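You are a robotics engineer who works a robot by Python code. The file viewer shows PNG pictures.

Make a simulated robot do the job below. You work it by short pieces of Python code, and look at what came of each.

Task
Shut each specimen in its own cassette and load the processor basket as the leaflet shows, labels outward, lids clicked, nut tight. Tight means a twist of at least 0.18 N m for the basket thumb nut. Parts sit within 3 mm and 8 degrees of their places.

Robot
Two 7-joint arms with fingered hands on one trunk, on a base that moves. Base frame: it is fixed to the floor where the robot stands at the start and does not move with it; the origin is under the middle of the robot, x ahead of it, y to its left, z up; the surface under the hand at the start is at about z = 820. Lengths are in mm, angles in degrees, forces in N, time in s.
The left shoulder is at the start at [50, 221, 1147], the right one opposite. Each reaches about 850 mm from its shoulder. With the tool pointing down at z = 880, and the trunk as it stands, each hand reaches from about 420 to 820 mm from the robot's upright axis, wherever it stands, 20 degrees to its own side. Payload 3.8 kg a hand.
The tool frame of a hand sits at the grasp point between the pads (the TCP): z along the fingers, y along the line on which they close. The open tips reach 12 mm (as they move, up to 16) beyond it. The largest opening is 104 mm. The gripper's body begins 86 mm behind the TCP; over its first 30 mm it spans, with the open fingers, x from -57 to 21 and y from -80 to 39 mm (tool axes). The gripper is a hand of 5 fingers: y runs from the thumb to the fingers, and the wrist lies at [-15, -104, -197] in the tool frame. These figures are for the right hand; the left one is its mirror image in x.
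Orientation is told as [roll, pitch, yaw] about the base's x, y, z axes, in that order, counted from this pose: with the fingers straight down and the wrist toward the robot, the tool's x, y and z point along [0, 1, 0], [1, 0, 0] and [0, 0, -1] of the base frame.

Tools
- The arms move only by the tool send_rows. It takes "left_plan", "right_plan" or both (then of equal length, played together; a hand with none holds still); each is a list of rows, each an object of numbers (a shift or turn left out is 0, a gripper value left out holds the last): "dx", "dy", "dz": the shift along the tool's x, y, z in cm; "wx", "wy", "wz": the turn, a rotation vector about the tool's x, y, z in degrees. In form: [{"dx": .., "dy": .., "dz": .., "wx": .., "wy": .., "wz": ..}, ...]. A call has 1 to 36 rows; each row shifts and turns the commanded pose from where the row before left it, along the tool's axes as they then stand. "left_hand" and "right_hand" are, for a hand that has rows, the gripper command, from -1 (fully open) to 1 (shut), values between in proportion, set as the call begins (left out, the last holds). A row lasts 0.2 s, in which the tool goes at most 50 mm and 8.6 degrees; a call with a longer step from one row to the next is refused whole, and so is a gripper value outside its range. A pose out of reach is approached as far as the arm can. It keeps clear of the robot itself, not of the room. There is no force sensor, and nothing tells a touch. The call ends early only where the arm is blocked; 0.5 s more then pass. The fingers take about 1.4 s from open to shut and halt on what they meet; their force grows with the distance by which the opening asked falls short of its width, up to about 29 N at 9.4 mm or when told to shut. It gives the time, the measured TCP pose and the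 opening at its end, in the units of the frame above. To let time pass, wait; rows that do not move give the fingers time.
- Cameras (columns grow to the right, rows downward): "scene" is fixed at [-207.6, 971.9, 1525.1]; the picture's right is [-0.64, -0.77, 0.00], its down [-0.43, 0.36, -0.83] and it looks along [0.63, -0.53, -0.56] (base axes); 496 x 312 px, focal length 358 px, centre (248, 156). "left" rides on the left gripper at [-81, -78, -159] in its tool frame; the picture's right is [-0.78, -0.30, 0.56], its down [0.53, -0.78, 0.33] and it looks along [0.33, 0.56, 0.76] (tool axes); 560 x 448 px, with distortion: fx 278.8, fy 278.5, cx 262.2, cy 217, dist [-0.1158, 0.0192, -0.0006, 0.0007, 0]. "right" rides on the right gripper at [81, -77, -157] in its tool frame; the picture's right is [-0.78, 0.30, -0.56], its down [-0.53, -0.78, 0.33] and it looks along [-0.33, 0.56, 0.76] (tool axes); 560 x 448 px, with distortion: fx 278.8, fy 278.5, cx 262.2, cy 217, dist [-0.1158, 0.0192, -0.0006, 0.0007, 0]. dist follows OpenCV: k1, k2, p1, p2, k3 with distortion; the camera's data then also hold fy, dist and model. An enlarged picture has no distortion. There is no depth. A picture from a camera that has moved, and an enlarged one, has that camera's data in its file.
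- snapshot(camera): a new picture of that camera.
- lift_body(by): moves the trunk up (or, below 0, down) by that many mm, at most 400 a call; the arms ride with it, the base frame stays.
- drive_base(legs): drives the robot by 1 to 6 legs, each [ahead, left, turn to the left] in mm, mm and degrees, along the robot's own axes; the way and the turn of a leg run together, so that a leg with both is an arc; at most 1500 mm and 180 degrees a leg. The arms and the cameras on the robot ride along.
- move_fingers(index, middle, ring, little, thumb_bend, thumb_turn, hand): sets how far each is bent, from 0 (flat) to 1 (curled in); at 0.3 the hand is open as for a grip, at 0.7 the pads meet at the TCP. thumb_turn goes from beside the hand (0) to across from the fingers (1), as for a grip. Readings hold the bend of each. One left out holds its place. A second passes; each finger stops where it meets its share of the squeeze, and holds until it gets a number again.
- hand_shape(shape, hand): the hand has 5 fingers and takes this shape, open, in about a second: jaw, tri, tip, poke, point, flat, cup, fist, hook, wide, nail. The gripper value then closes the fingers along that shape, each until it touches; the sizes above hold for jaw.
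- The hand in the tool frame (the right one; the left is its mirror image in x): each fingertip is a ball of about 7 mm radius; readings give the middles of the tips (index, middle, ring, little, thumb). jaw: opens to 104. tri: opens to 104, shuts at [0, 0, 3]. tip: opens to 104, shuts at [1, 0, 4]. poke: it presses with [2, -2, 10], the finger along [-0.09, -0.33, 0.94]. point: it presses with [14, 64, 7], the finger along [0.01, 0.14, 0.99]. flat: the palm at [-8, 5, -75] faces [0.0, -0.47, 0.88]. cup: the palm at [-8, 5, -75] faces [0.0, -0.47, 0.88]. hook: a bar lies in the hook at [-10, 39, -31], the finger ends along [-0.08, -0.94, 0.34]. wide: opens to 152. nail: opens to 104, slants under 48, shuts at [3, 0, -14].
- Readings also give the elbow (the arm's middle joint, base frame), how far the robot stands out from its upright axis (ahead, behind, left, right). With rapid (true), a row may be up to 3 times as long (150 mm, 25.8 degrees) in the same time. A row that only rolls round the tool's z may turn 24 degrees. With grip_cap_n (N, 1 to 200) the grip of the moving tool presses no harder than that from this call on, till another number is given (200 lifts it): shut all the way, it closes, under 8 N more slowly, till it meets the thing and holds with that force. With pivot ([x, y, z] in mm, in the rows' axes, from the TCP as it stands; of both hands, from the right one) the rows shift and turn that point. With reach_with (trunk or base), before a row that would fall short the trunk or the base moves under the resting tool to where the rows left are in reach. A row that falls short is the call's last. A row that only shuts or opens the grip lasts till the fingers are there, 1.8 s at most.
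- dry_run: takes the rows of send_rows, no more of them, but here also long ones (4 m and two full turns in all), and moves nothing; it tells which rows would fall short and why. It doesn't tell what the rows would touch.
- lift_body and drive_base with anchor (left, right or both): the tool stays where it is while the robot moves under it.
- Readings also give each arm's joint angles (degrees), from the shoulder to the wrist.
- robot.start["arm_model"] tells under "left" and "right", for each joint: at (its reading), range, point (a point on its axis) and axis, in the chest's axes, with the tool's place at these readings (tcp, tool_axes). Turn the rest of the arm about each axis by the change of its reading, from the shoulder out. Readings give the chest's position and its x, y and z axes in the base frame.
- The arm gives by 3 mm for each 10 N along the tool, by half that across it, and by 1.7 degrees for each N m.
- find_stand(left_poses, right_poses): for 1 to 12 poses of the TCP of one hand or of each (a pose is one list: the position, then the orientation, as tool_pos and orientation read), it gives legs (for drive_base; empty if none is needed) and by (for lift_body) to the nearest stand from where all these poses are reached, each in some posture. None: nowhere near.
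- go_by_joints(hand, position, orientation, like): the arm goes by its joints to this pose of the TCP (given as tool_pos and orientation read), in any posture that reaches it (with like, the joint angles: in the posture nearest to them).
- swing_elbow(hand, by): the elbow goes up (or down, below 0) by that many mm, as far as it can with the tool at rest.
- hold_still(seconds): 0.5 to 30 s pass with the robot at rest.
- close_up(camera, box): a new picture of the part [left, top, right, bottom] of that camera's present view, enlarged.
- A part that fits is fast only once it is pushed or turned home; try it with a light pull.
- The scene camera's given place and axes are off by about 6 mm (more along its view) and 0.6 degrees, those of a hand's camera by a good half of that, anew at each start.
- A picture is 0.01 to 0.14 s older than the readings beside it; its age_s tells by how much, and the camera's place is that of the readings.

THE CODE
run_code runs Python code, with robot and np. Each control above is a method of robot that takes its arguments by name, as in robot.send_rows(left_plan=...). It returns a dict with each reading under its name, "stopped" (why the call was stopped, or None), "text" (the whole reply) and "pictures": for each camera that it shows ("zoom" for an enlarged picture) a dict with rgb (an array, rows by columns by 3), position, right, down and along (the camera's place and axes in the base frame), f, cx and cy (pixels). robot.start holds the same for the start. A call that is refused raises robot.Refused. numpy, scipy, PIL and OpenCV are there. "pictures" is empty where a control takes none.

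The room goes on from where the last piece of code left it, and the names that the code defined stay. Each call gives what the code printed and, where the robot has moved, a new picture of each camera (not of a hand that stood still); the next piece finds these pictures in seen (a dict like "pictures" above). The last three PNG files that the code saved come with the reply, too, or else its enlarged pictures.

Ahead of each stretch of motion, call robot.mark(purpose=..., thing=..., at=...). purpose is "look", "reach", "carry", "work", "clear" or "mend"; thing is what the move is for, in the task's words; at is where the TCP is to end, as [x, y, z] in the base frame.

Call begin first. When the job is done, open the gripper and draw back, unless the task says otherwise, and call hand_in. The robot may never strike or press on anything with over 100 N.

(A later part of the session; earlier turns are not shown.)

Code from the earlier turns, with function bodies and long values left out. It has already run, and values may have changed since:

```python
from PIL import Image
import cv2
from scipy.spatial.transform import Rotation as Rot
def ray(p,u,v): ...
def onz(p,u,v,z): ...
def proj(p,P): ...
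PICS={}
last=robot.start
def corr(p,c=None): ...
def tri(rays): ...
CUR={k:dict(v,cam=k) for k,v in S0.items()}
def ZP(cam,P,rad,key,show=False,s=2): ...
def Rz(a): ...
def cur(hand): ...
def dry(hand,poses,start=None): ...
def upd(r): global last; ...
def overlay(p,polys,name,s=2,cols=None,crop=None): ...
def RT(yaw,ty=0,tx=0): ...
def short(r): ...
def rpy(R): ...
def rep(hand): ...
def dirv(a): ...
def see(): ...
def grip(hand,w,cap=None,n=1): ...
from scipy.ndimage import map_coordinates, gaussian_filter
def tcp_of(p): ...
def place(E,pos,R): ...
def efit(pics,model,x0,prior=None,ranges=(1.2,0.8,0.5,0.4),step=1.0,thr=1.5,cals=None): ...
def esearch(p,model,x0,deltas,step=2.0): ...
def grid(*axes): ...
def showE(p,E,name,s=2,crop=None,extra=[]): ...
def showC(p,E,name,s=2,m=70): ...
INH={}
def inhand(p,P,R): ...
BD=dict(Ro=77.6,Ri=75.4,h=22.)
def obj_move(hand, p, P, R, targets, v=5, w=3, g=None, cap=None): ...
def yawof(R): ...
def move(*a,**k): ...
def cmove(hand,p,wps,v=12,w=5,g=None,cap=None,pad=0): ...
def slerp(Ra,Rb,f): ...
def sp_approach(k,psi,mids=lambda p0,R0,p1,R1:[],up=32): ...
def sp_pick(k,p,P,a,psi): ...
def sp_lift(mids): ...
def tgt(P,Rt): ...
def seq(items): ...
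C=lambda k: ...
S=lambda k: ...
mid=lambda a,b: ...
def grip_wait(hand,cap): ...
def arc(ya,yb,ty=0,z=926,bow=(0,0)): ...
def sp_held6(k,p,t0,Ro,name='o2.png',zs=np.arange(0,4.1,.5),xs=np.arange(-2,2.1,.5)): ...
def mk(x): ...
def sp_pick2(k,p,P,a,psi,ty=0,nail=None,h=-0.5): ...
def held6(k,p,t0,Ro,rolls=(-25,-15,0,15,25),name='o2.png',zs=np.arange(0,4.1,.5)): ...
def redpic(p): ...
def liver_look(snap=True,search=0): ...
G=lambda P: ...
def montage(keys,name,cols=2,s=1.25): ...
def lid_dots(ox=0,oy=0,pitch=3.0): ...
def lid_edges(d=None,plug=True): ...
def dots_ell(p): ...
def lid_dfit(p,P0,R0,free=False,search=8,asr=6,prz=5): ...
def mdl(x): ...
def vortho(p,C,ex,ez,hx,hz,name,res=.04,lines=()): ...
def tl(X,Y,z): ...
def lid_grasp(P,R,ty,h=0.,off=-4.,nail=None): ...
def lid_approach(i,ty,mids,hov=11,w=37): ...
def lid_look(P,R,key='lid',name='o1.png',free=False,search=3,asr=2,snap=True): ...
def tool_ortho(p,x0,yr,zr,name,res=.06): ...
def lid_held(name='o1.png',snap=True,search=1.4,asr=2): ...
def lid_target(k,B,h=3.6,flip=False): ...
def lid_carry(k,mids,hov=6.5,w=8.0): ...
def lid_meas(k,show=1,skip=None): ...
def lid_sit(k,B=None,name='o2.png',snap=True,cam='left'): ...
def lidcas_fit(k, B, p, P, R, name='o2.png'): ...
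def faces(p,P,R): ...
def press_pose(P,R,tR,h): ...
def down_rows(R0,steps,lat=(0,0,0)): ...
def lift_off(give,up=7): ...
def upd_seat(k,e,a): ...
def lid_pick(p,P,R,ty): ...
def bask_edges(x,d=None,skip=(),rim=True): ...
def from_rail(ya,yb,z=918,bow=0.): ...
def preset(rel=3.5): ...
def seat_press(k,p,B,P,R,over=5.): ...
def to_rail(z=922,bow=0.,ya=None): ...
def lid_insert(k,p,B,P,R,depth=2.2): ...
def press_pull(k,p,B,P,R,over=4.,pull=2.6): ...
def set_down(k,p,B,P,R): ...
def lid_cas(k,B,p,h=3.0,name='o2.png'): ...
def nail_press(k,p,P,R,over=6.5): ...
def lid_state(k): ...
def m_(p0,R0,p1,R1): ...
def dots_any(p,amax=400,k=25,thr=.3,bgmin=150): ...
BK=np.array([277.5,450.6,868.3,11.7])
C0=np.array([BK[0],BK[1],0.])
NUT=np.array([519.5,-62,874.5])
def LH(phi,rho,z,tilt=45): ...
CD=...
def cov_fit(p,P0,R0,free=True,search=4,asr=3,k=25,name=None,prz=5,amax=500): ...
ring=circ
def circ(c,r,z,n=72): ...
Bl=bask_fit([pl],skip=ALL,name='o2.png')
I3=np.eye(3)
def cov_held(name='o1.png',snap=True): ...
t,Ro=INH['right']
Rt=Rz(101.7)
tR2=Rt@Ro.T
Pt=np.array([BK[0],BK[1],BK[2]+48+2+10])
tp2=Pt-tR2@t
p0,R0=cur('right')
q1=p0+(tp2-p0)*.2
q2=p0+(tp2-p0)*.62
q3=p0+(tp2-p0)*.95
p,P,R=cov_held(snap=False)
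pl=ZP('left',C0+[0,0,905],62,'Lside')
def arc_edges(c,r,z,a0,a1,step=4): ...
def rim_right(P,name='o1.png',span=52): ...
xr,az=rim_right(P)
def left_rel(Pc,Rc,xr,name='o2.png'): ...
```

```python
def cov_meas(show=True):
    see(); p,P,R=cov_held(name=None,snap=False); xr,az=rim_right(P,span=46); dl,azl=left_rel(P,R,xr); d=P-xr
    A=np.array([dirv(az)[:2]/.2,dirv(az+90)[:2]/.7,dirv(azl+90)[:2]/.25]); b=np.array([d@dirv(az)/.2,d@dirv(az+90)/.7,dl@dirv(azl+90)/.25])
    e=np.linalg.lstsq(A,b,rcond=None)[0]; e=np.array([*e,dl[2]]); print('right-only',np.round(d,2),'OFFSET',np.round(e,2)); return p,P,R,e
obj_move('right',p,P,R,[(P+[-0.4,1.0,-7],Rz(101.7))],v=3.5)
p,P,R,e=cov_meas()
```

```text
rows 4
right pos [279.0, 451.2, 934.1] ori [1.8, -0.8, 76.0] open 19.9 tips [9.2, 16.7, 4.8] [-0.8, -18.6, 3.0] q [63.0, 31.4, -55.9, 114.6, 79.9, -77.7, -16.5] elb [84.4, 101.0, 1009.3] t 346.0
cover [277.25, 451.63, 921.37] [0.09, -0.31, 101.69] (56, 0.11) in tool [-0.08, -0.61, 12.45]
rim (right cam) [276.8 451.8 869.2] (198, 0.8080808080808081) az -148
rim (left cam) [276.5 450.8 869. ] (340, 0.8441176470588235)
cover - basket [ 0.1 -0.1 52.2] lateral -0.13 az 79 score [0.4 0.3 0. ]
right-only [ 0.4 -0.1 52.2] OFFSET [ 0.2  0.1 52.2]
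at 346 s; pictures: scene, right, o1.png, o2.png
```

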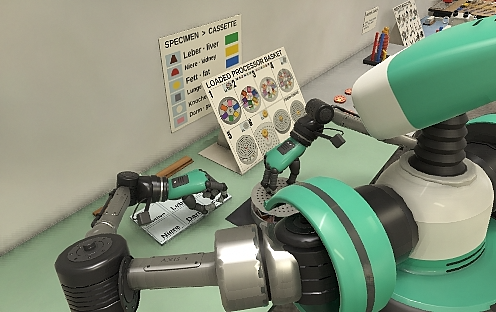

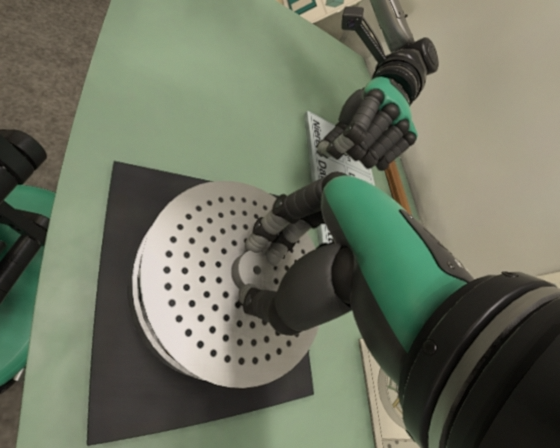

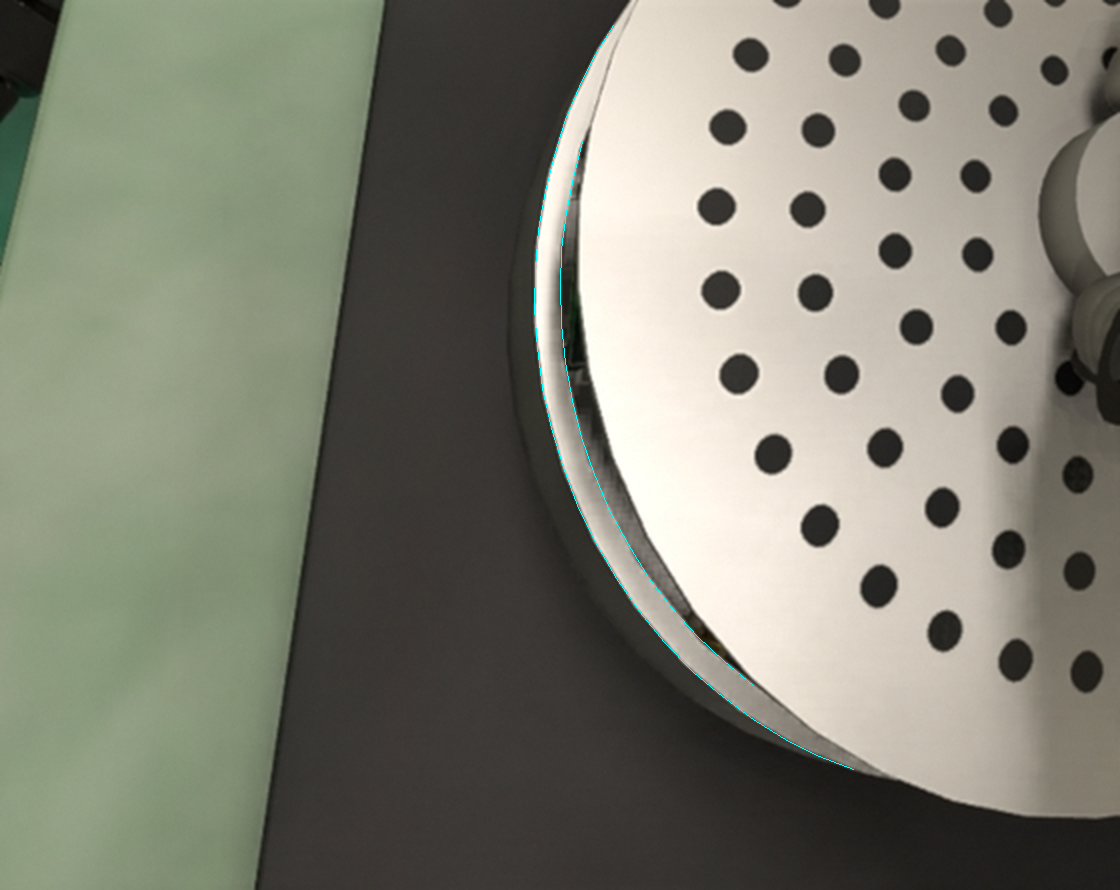

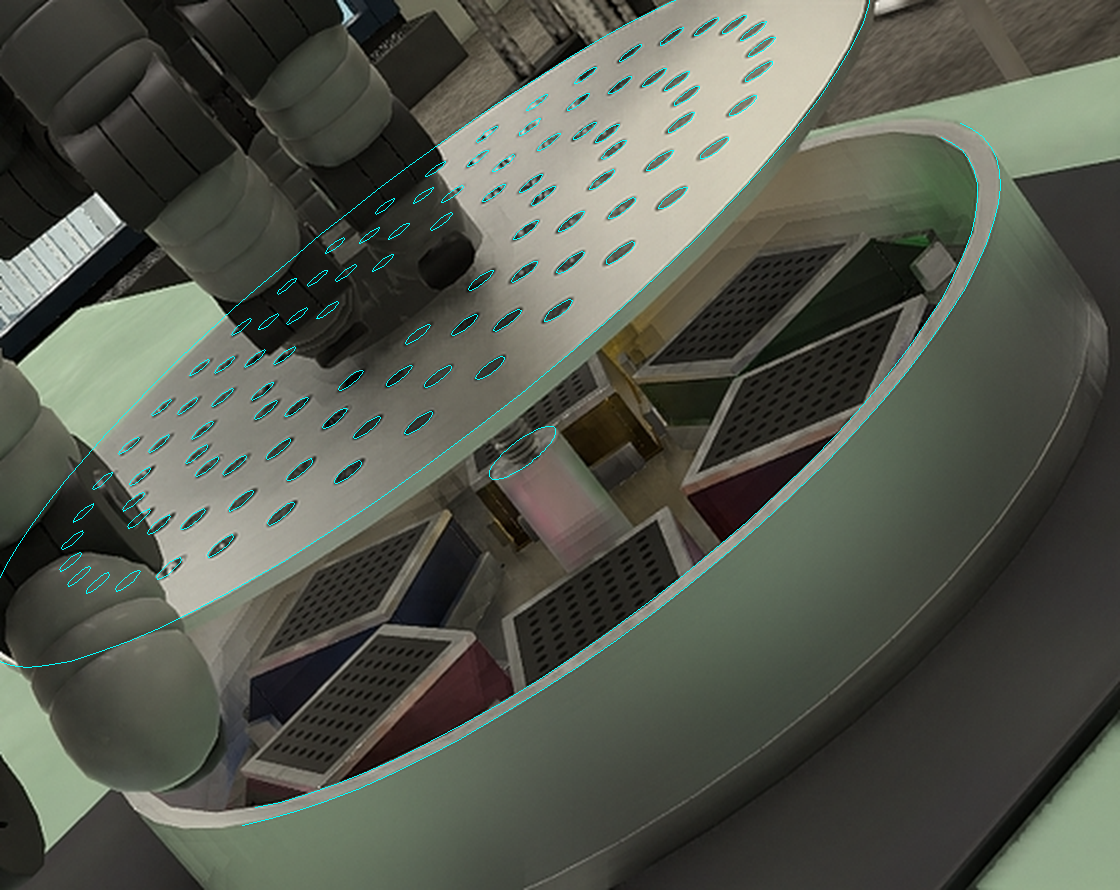

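```python
obj_move('right',p,P,R,[(P+[-0.15,-0.1,-7],R)],v=2.2)
p,P,R,e=cov_meas()
```

```text
rows 5
right pos [278.1, 451.8, 927.1] ori [1.8, -0.8, 76.0] open 19.8 tips [9.2, 16.7, 4.8] [-0.2, -18.5, 2.7] q [62.2, 31.6, -56.2, 114.6, 79.3, -77.1, -16.9] elb [80.7, 97.3, 1006.6] t 347.3
cover [277.88, 451.16, 913.84] [0.41, -0.62, 99.15] (57, 0.12) in tool [0.55, -0.68, 12.47]
rim (right cam) [278.3 451.1 868.5] (197, 0.7918781725888325) az -148
rim (left cam) [276.5 450.8 869. ] (340, 0.8411764705882353)
cover - basket [-0.7  0.1 45.7] lateral 0.67 az 79 score [0.4 0.3 0.3]
right-only [-0.4  0.  45.4] OFFSET [-0.6  0.3 45.7]
at 347 s; pictures: scene, right, o1.png, o2.png
```

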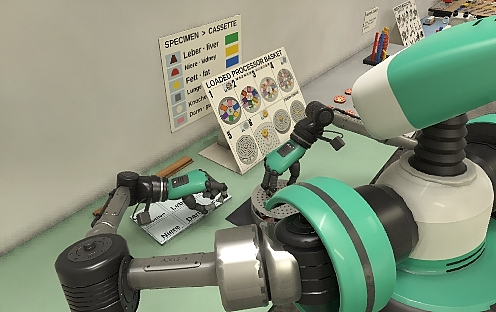

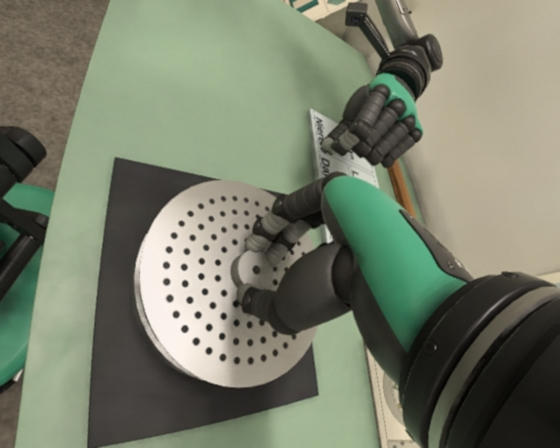

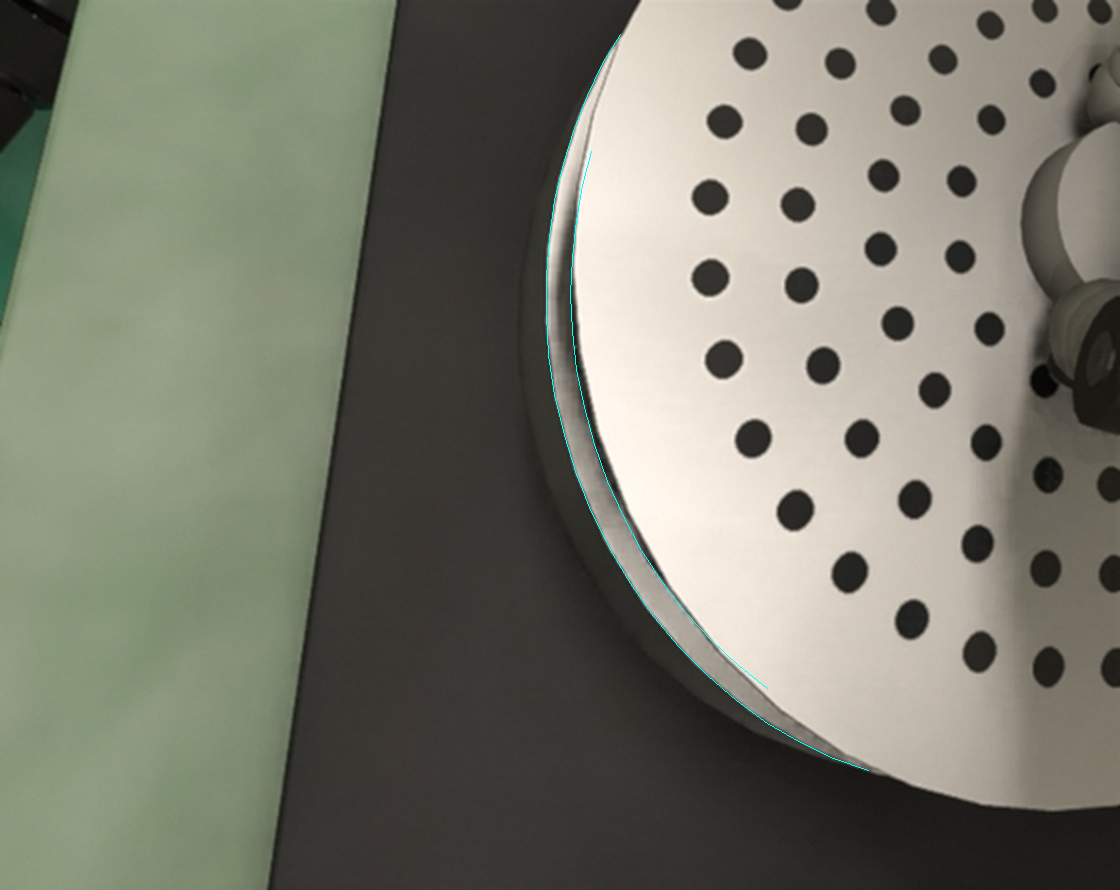

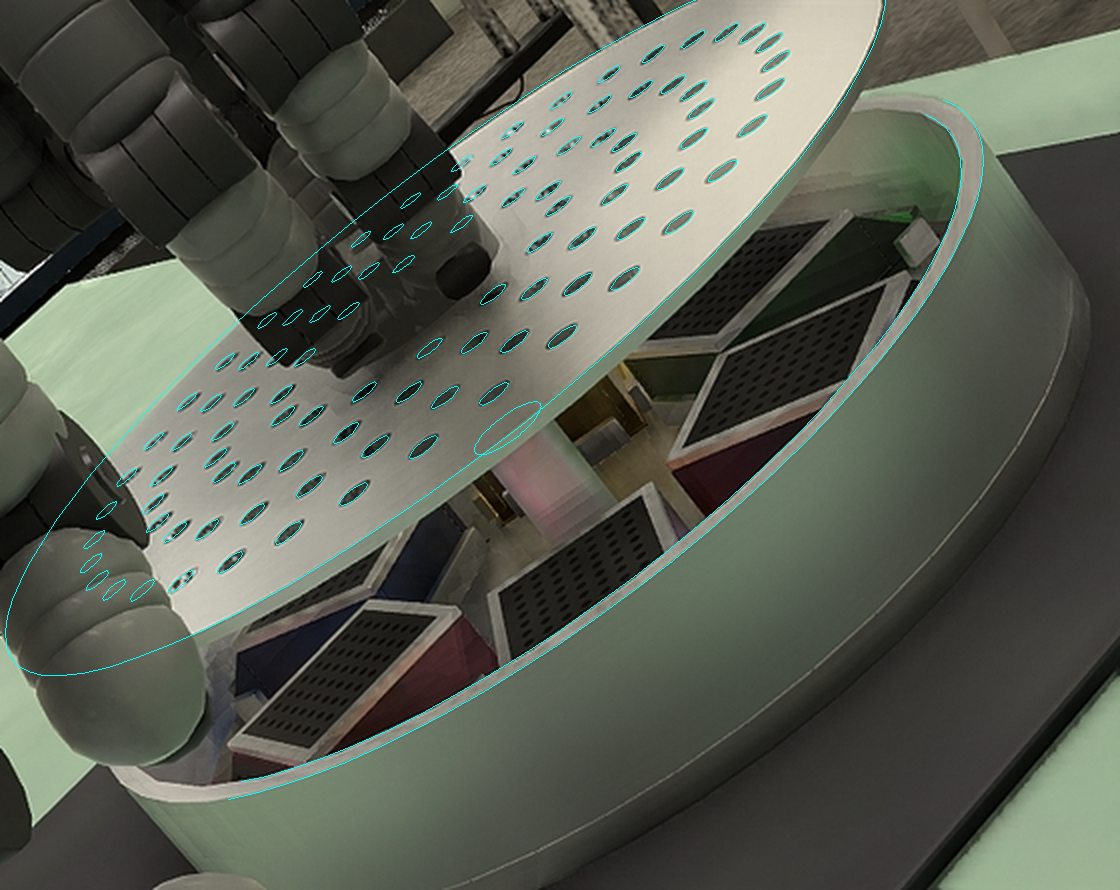

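```python
obj_move('right',p,P,R,[(P+[-0.3,0.1,-17],Rz(100.5)),(P+[-0.3,0.1,-22.3],Rz(101.),2.5)],v=5)
see(); p,P,R=cov_held(snap=False); xr=np.array([P[0],P[1],P[2]-24]); dl,azl=left_rel(P,R,xr)
```

```text
rows 7
right pos [277.3, 452.4, 905.4] ori [0.8, -0.4, 77.6] open 19.5 tips [10.1, 16.1, 4.3] [-0.7, -19.3, 3.8] q [60.6, 31.7, -57.9, 114.1, 77.5, -75.6, -19.9] elb [78.5, 100.1, 1001.4] t 348.8
cover [276.14, 452.14, 892.61] [-0.08, 0.24, 102.49] (58, 0.13) in tool [0.27, -0.66, 12.5]
rim (left cam) [275.8 450.9 869.1] (279, 0.4121863799283154)
cover - basket [ 0.1 -0.  23.9] lateral -0.1 az 79 score [ 0.5 -0.1 -0.1]
at 349 s; pictures: scene, right, o1.png, o2.png
```

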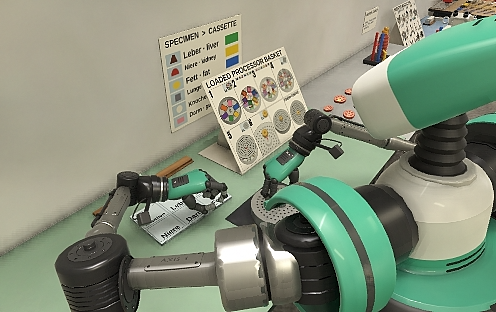

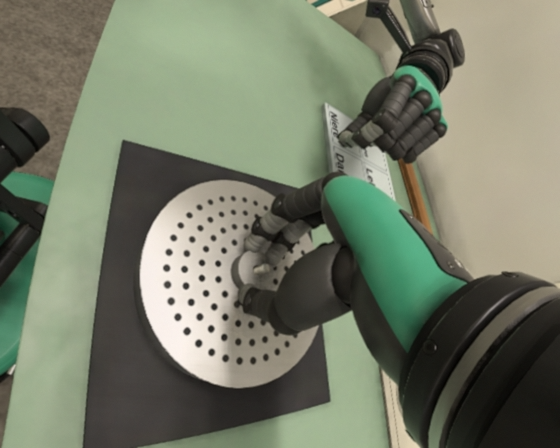

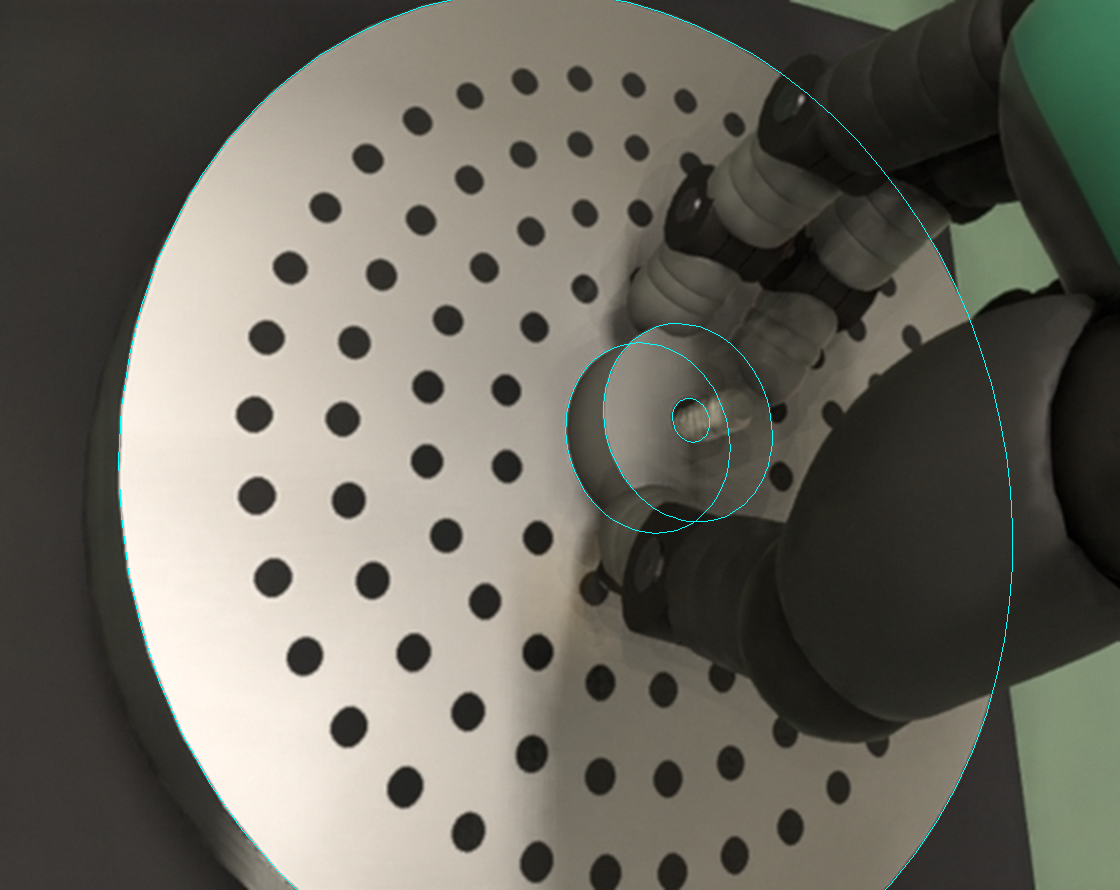

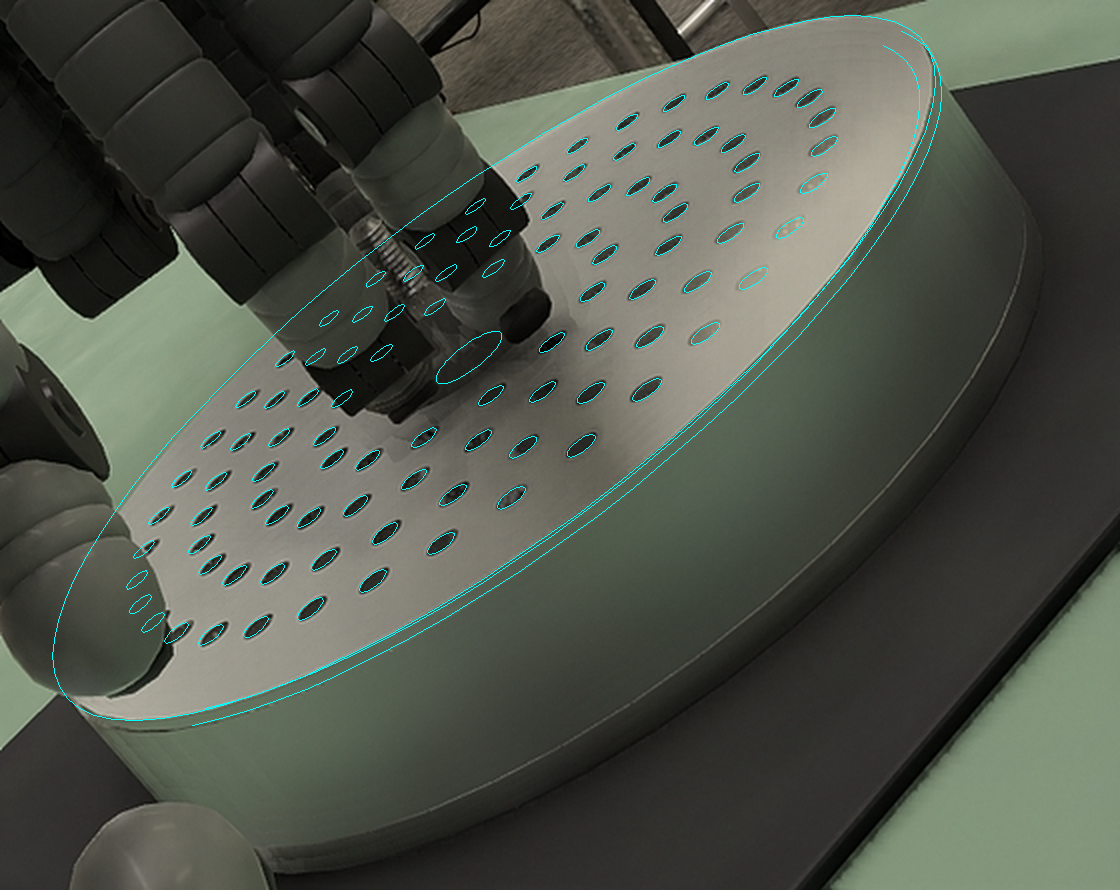

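```python
tR=cur('right')[1]; robot.mark(purpose='work',thing='basket cover',at=[float(v) for v in cur('right')[0]])
upd(robot.send_rows(right_plan=down_rows(tR,[1.5,1.5,0,-2.6])))
robot.mark(purpose='clear',thing='basket cover',at=[float(v) for v in cur('right')[0]])
grip('right',43)
see(); p,P,R=cov_held(name=None,snap=False); COVP=(P.copy(),R.copy())
gp=NUT+[0,0,-2.5]; robot.mark(purpose='reach',thing='thumb nut',at=[float(v) for v in gp]); p0,R0=cur('right')
move('right',[(p0+[0,0,16],R0,12),(p0+[6,-14,40],RT(72)),(np.array(tl(410,130,950)),RT(25)),(np.array(tl(465,-120,930)),RT(-18)),(gp+[0,0,42],RT(-25)),(gp+[0,0,22],RT(-25),16)],w=8)
see(); p=ZP('right',NUT-[0,0,5],22,'nut_pre'); Image.fromarray(p['rgb']).resize((1120,896),Image.LANCZOS).save('o1.png')
pl=ZP('left',C0+[0,0,895],62,'Lside'); Image.fromarray(pl['rgb']).resize((1120,896),Image.LANCZOS).save('o2.png')
```

```text
right pos [277.1, 452.4, 905.3] ori [0.8, -0.3, 77.5] open 41.8 tips [9.1, 27.4, 4.4] [-0.2, -28.9, 2.6] q [60.4, 31.7, -58.0, 113.9, 77.4, -75.5, -20.1] elb [79.0, 97.4, 998.3] t 351.5
cover [276.31, 451.5, 892.35] [-0.17, 0.16, 102.59] (60, 0.12) in tool [0.49, -0.45, 11.15]
rows 19 err [2.6, -0.2, -3.1] [-0.23, 0.22, 0.2]
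right pos [522.1, -62.2, 890.9] ori [-0.3, 0.1, -24.8] open 43.5 tips [9.0, 28.7, 4.7] [0.3, -29.8, 3.4] q [79.9, 31.1, -46.0, 32.7, 47.7, -57.3, 8.3] elb [116.0, 91.4, 1087.7] t 355.9
at 356 s; pictures: scene, right, o1.png, o2.png
```

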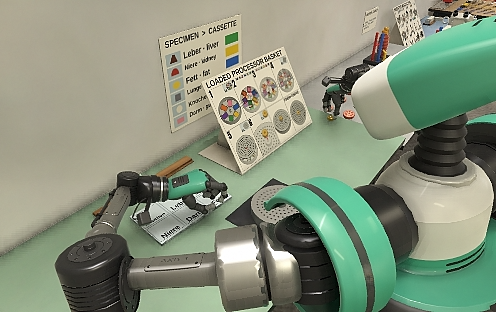

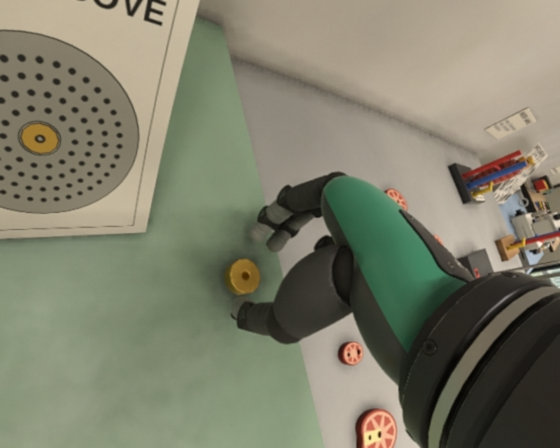

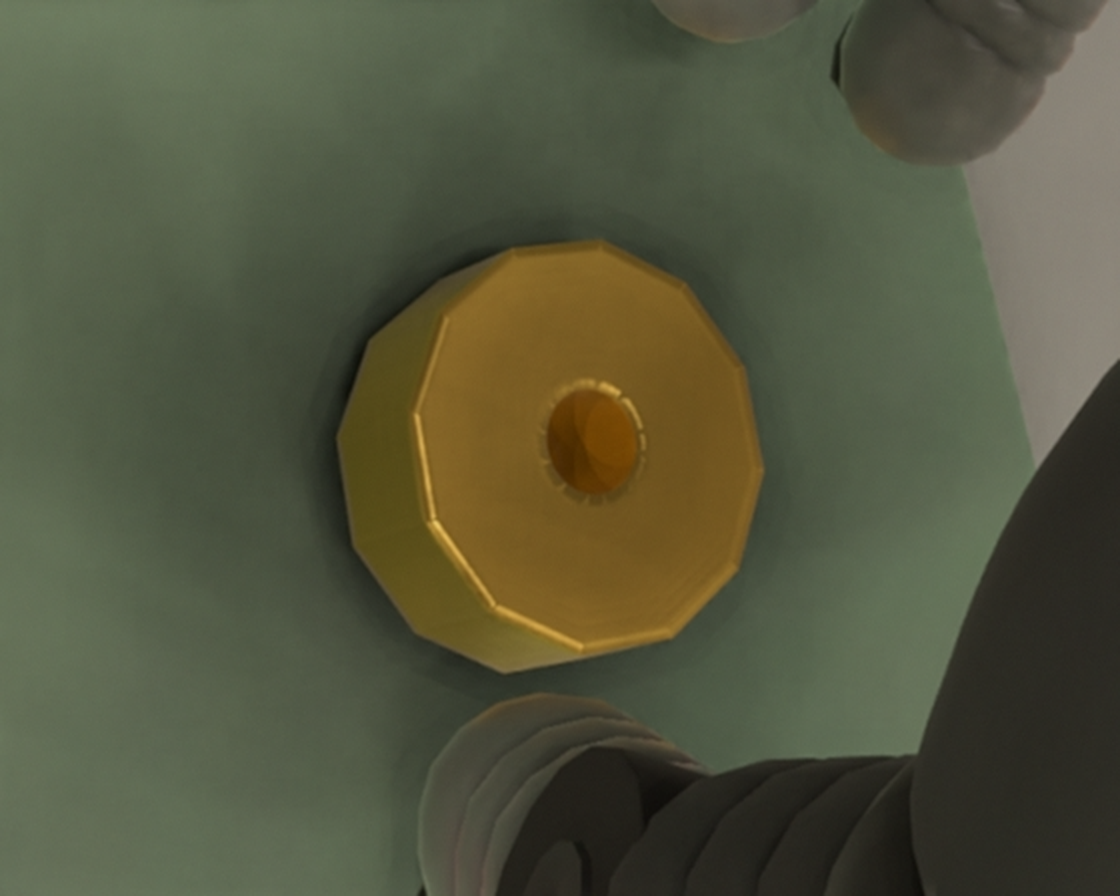

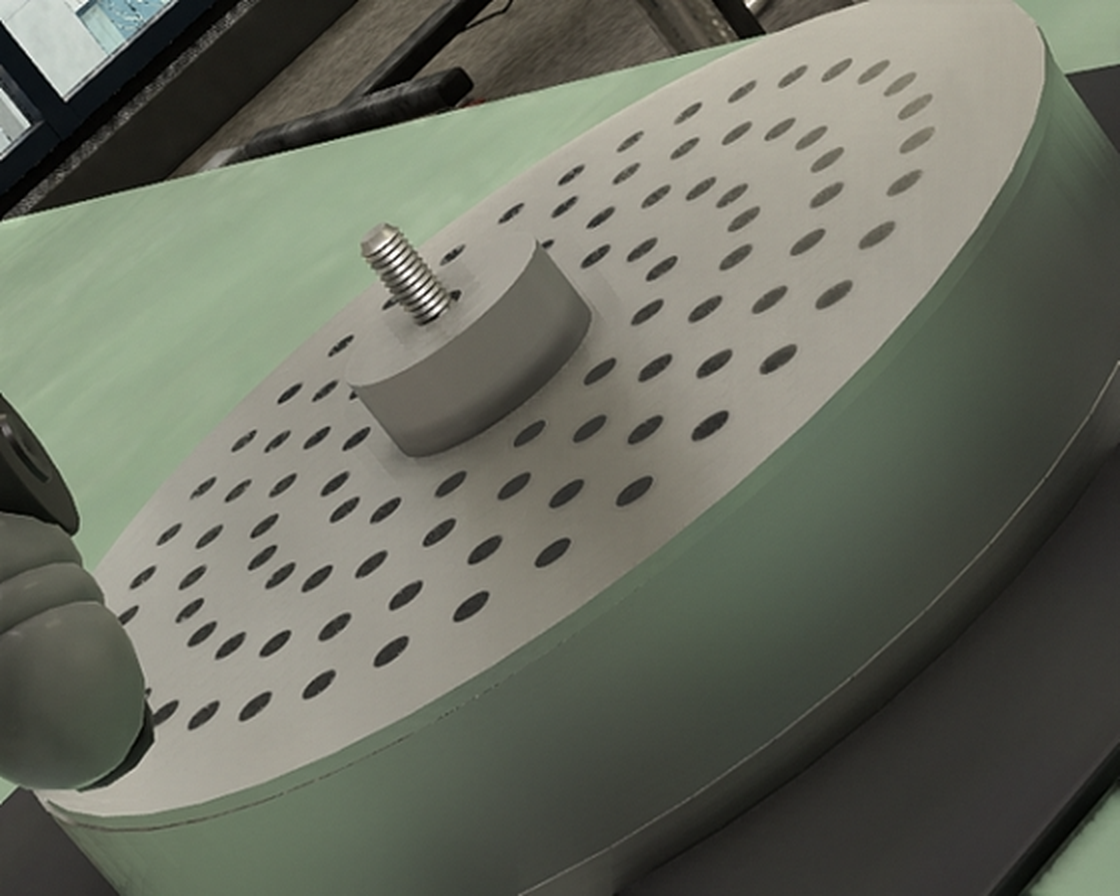

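```python
ND=dict(R=13.5,H=14.,rh=3.1)
def nut_edges(d=None,hole=True):
    d=d or ND; E=[]; V=[d['R']*dirv(30*i) for i in range(13)]; H=np.array([0,0,d['H']]); ez=np.array([0,0,1.])
    for i in range(12):
        n=dirv(30*i+15)[None]; E.append((V[i]+H-.15*ez,V[i+1]+H-.15*ez,-n+.05*ez)); E.append((V[i]+.15*ez,V[i+1]+.15*ez,n))
        E.append((V[i]*.98+H,V[i+1]*.98+H,n-.15*ez))
    if hole:
        for i in range(16): E.append((d['rh']*dirv(22.5*i)+H-.3*ez,d['rh']*dirv(22.5*i+22.5)+H-.3*ez,ez[None]))
    return E
z0=860.4
m=lambda x:place(nut_edges(dict(R=x[3],H=x[4],rh=x[5])),np.array([x[0],x[1],z0]),Rz(x[2]))
c=onz(corr(p),593/2,441/2,874.2); print(c)
x=esearch(p,m,np.array([c[0],c[1],0,13,14,3.1]),grid([-.5,0,.5],[-.5,0,.5],np.arange(0,30,3.),[-.5,0,.5,1],[-2,-1,0,1],[0]),step=1.5)
x,i=efit([p],m,x,ranges=(.8,.5,.3,.3),step=.5); print(np.round(x,2),i); showC(p,m(x),'o1.png',m=60)
ND.update(R=x[3],H=x[4],rh=x[5]); PN=np.array([x[0],x[1],z0]); aN=x[2]; print(inhand(p,PN,Rz(aN))[0])
T=C0+[0,0,916]
for ya,yb in ((170,-25),(200,-100),(185,-120)):
    ps=[(NUT+[0,0,60],RT(-25)),(np.array(tl(420,100,950)),RT(60)),(T+[0,0,30],RT(ya-40)),(T+[0,0,20],RT(ya)),(T,RT(ya))]+[(T,RT(y)) for y in np.linspace(ya,yb,6)[1:]]
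    print(ya,yb,short(dry('right',ps)))
```

```text
[519.1 -61.1 874.2]
[519.4 -61.5  24.3  13.6  13.2   3.4] (237, 0.8059071729957806)
[-0.3 -1.6 29.9]
170 -25 every row is in reach
200 -100 every row is in reach
185 -120 every row is in reach
at 356 s; pictures: scene, o1.png
```

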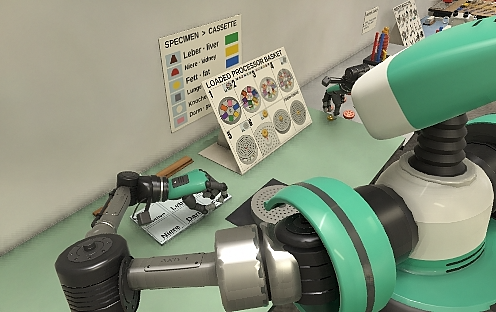

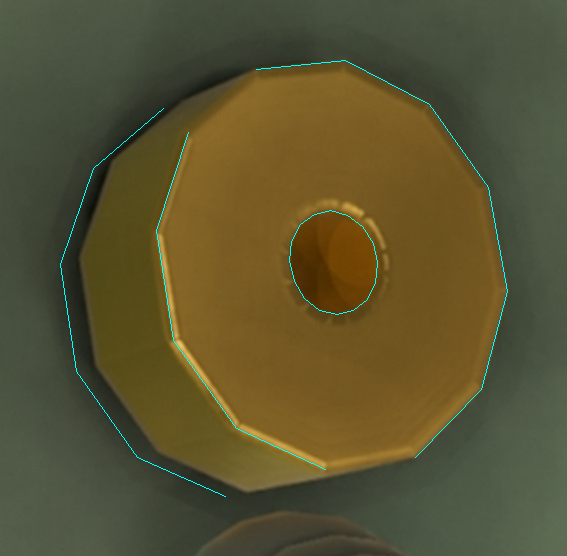

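```python
def nut_edges(d=None,hole=True,b=.35):
    d=d or ND; E=[]; V=[d['R']*dirv(30*i) for i in range(13)]; H=np.array([0,0,d['H']]); ez=np.array([0,0,1.])
    for i in range(12):
        n=dirv(30*i+15)[None]; E.append((V[i]+H-b*ez,V[i+1]+H-b*ez,-n+.05*ez)); E.append((V[i]+b*ez,V[i+1]+b*ez,n))
        E.append((V[i]*.985+H-.15*ez,V[i+1]*.985+H-.15*ez,n-.15*ez))
    if hole:
        for i in range(16): E.append((d['rh']*dirv(22.5*i)+H-.3*ez,d['rh']*dirv(22.5*i+22.5)+H-.3*ez,ez[None]))
    return E
c=onz(corr(p),593/2,441/2,872.2)
x,i=efit([p],m,np.array([c[0],c[1],24.3,13.7,11.6,3.4]),ranges=(.5,.4,.3),step=.5); print(np.round(x,2),i); showC(p,m(x),'o1.png',m=60)
ND.update(R=x[3],H=x[4],rh=x[5]); PN=np.array([x[0],x[1],z0]); aN=x[2]; print(inhand(p,PN,Rz(aN))[0])
p2=PICS['R30n']; m2=lambda y:place(nut_edges(dict(ND,H=y[2])),np.array([y[0],y[1],z0]),Rz(aN))
y=esearch(p2,m2,np.array([*PN[:2],ND['H']]),grid(np.arange(-5,5.1,.7),np.arange(-4,4.1,.5),[-1,0,1]),step=2); y,i=efit([p2],m2,y,ranges=(.8,.6),step=.7); print(y,i); showC(p2,m2(y),'o2.png',s=5,m=80)
```

```text
[519.8 -62.9  24.5  13.7  11.1   3.5] (242, 0.9462809917355371)
[-1.4 -0.6 29.9]
[522.2 -63.5  13.1] (152, 0.6907894736842105)
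at 356 s; pictures: o1.png, o2.png
```

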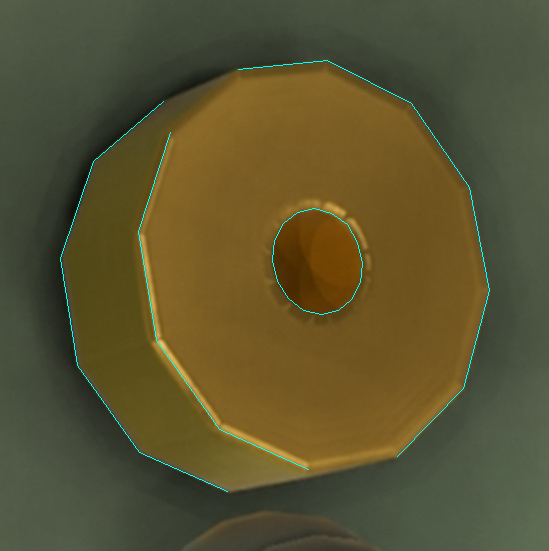

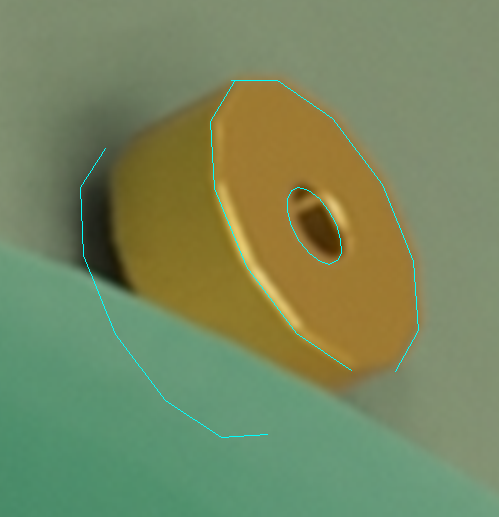

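```python
ps=ZP('scene',[519.5,-62,868],15,'S31n'); Image.fromarray(ps['rgb']).crop((170,90,330,220)).resize((960,780),Image.LANCZOS).save('o1.png')
Image.fromarray(PICS['R30n']['rgb']).crop((220,160,340,280)).resize((840,840),Image.LANCZOS).save('o2.png')
r1=ray(corr(p),594/2,442/2); r2=ray(corr(PICS['R30n']),1061/1.25-560,279/1.25); print(tri([r1,r2]))
for k_ in ('R0a','R1a','R1b','L0a','L0b','L0c','L0d'):
    q=PICS[k_]; print(k_,np.round(q['position']),round(q['f']),proj(corr(q),[[519.5,-62,874]])[0])
```

```text
[519.4 -62.8 873.9]
R0a [ 395.  -73. 1254.] 1206 [494.6 301.3]
R1a [ 337. -428. 1160.] 1424 [301.8 333. ]
R1b [ 337. -428. 1160.] 1523 [-104.3   96.3]
L0a [ 429.  159. 1261.] 1257 [661.3  14.5]
L0b [ 429.  159. 1261.] 1183 [1654.7 -824.5]
L0c [ 429.  159. 1261.] 924 [1775.3 -625.7]
L0d [ 429.  159. 1261.] 455 [1133.2  318.9]
at 356 s; pictures: o1.png, o2.png
```

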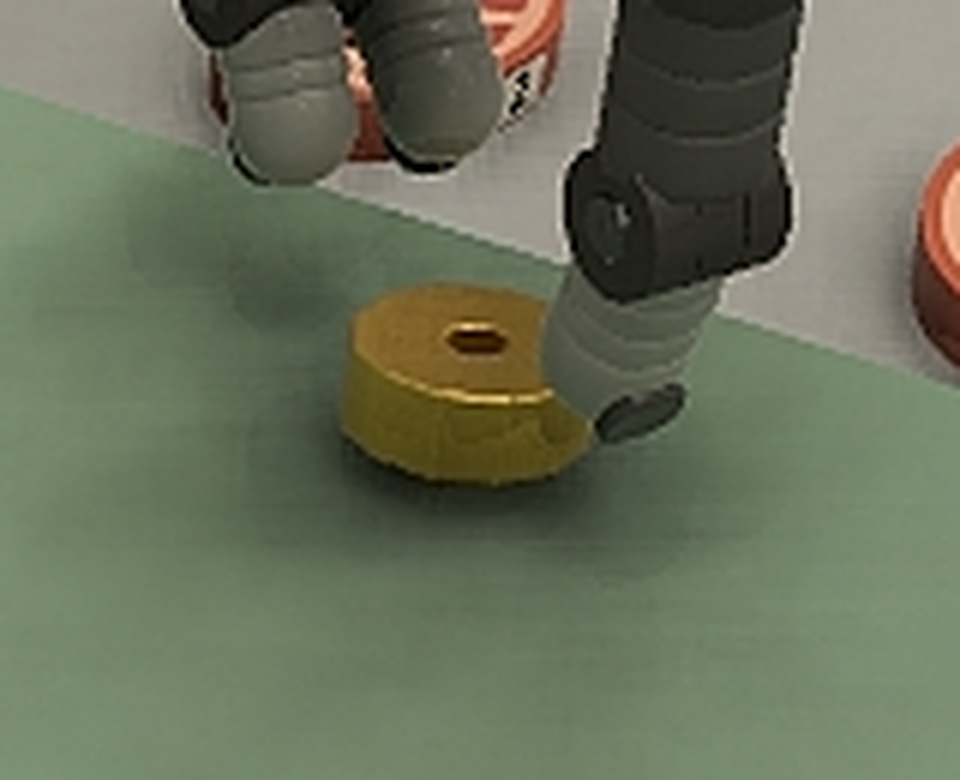

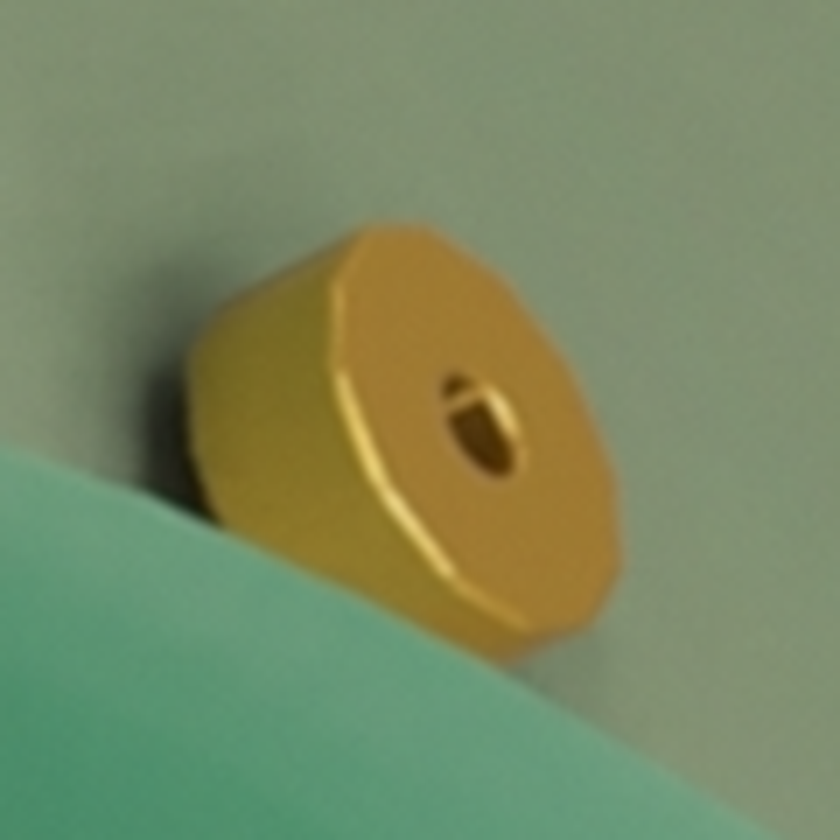

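```python
z0=863.2; c=onz(corr(p),593/2,441/2,874.2)
x,i=efit([p],m,np.array([c[0],c[1],24.3,13.5,11.,3.4]),ranges=(.5,.4,.3),step=.5); print(np.round(x,2),i)
ND.update(R=x[3],H=x[4],rh=x[5]); PN=np.array([x[0],x[1],z0]); aN=x[2]
def nut_fit(p,P0,R0,search=2.,asr=0,free=False,name='o1.png',zfree=False):
    P0=np.array(P0,float); Rf=lambda x:R0@Rz(x[3])@Rot.from_euler('xy',x[4:6],degrees=True).as_matrix(); mm=lambda x:place(nut_edges(),P0+x[:3],Rf(x))
    x=esearch(p,mm,np.zeros(6),grid(np.arange(-search,search+.01,.5),np.arange(-search,search+.01,.5),[0],np.arange(-asr,asr+.01,3.),[0],[0]),step=1.5)
    def mm2(y): return mm(np.array([y[0],y[1],y[5] if zfree else 0,y[2],y[3] if free else 0,y[4] if free else 0]))
    y,i=efit([p],mm2,np.array([x[0],x[1],x[3],0,0,0]),prior=[3,3,10,3,3,1],ranges=(.6,.4,.3),step=.5); x=np.array([y[0],y[1],y[5] if zfree else 0,y[2],y[3] if free else 0,y[4] if free else 0])
    P,R=P0+x[:3],Rf(x); print('nut',np.round(P,2).tolist(),np.round(Rot.from_matrix(R).as_euler('xyz',degrees=True),1).tolist(),i,'in tool',np.round(inhand(p,P,R)[0],2).tolist())
    if name: showC(p,mm(x),name,m=110)
    return P,R
gR=RT(aN-45); gp=PN+[0,0,10.4]-gR@np.array([0.3,-0.4,0])
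cmove('right',p,[(gp+[0,0,8],gR),(gp,gR,4.5)],v=10)
upd(robot.snapshot(camera='right')); p=ZP('right',PN+[0,0,6],22,'nut_pre'); P,R=nut_fit(p,PN,Rz(aN),search=3)
```

```text
[519.3 -61.3  24.4  13.6  11.    3.5] (238, 0.9285714285714286)
rows 4
right pos [519.5, -61.3, 874.7] ori [0.1, 0.0, -20.7] open 43.5 tips [9.0, 28.7, 4.7] [0.3, -29.8, 3.4] q [78.6, 30.8, -44.4, 30.6, 50.8, -55.0, 1.3] elb [114.7, 90.3, 1077.2] t 356.8
nut [519.74, -61.38, 863.2] [0.0, 0.0, 24.3] (230, 0.8695652173913043) in tool [0.35, 0.06, 10.67]
at 357 s; pictures: scene, right, o1.png
```

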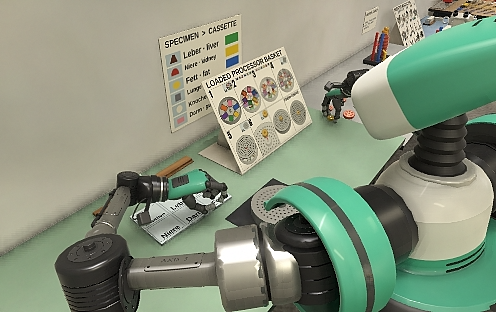

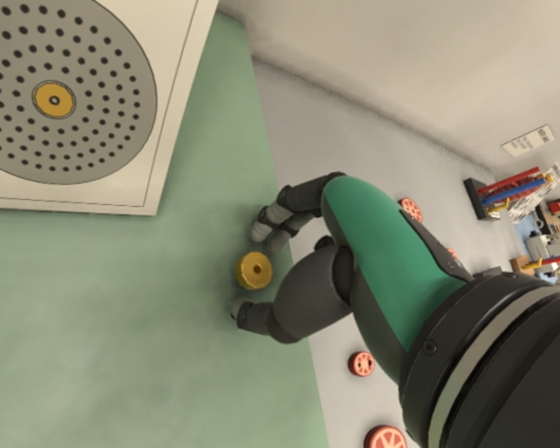

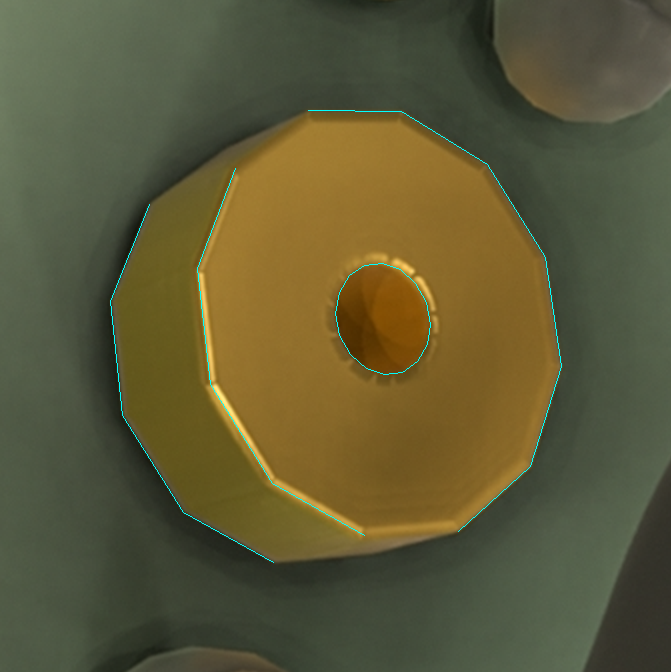

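```python
upd(robot.send_rows(right_plan=[dict(dx=0.)]*4,right_hand=1.0,grip_cap_n=16)); rep('right')
upd(robot.snapshot(camera='right')); p=ZP('right',P+[0,0,6],22,'nut_pre'); P,R=nut_fit(p,P,R,search=1.5,asr=3); INH['right']=inhand(p,P,R); print(last['right_fingertips'])
t,Ro=INH['right']; YA=190; gR=RT(YA); tp2=np.array([276.8,451.2,BK[2]+48+2.8+11])-gR@t; p0,R0=cur('right')
robot.mark(purpose='carry',thing='thumb nut',at=[float(v) for v in tp2-[0,0,20]])
move('right',[(p0+[0,0,16],R0,10),(np.array(tl(470,-130,925)),RT(-8)),(np.array(tl(420,40,958)),RT(62)),(np.array(tl(380,240,966)),RT(135)),(tp2+[2,-22,22],RT(YA-8)),(tp2,gR,12)],w=8.2)
see()
def nut_held(name='o1.png',asr=3):
    tp,tR=tcp_of(CUR['right']); t,Ro=INH['right']; p=ZP('right',tp+tR@t+[0,0,6],22,'nut_h'); P,R=nut_fit(p,tp+tR@t,tR@Ro,search=1.5,asr=asr,name=name); INH['right']=inhand(p,P,R); return p,P,R
p,P,R=nut_held()
pl=ZP('left',C0+[0,0,920],25,'Lnut'); Image.fromarray(pl['rgb']).resize((1120,896),Image.LANCZOS).save('o2.png')
```

```text
right pos [519.7, -62.4, 875.3] ori [0.1, 0.0, -20.7] open 17.8 tips [9.3, 14.9, 5.5] [-0.8, -19.7, 3.0] q [78.6, 30.8, -44.4, 30.7, 50.8, -55.0, 1.4] elb [114.7, 90.3, 1077.2] t 358.9
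nut [519.92, -62.3, 863.2] [0.0, 0.0, 28.6] (227, 0.5066079295154186) in tool [-0.68, 0.44, 11.21]
[[9.3, 14.9, 5.5], [-8.7, 15.0, 4.5], [-24.7, -7.2, -60.9], [-36.1, -7.2, -67.3], [-0.8, -19.7, 3.0]]
rows 30 err [-2.35, 0.4, 3.99] [0.36, 0.27, 0.2]
right pos [275.0, 451.0, 945.3] ori [-0.4, -0.2, -169.8] open 16.8 tips [9.7, 14.4, 3.2] [0.5, -17.7, 2.1] q [102.0, 4.5, -96.5, 75.3, 124.2, -109.2, -128.0] elb [179.6, 218.3, 1169.6] t 365.4
nut [275.46, 452.42, 932.67] [-0.3, 0.3, -117.9] (221, 0.583710407239819) in tool [-1.56, 0.09, 11.21]
at 365 s; pictures: scene, right, o1.png, o2.png
```

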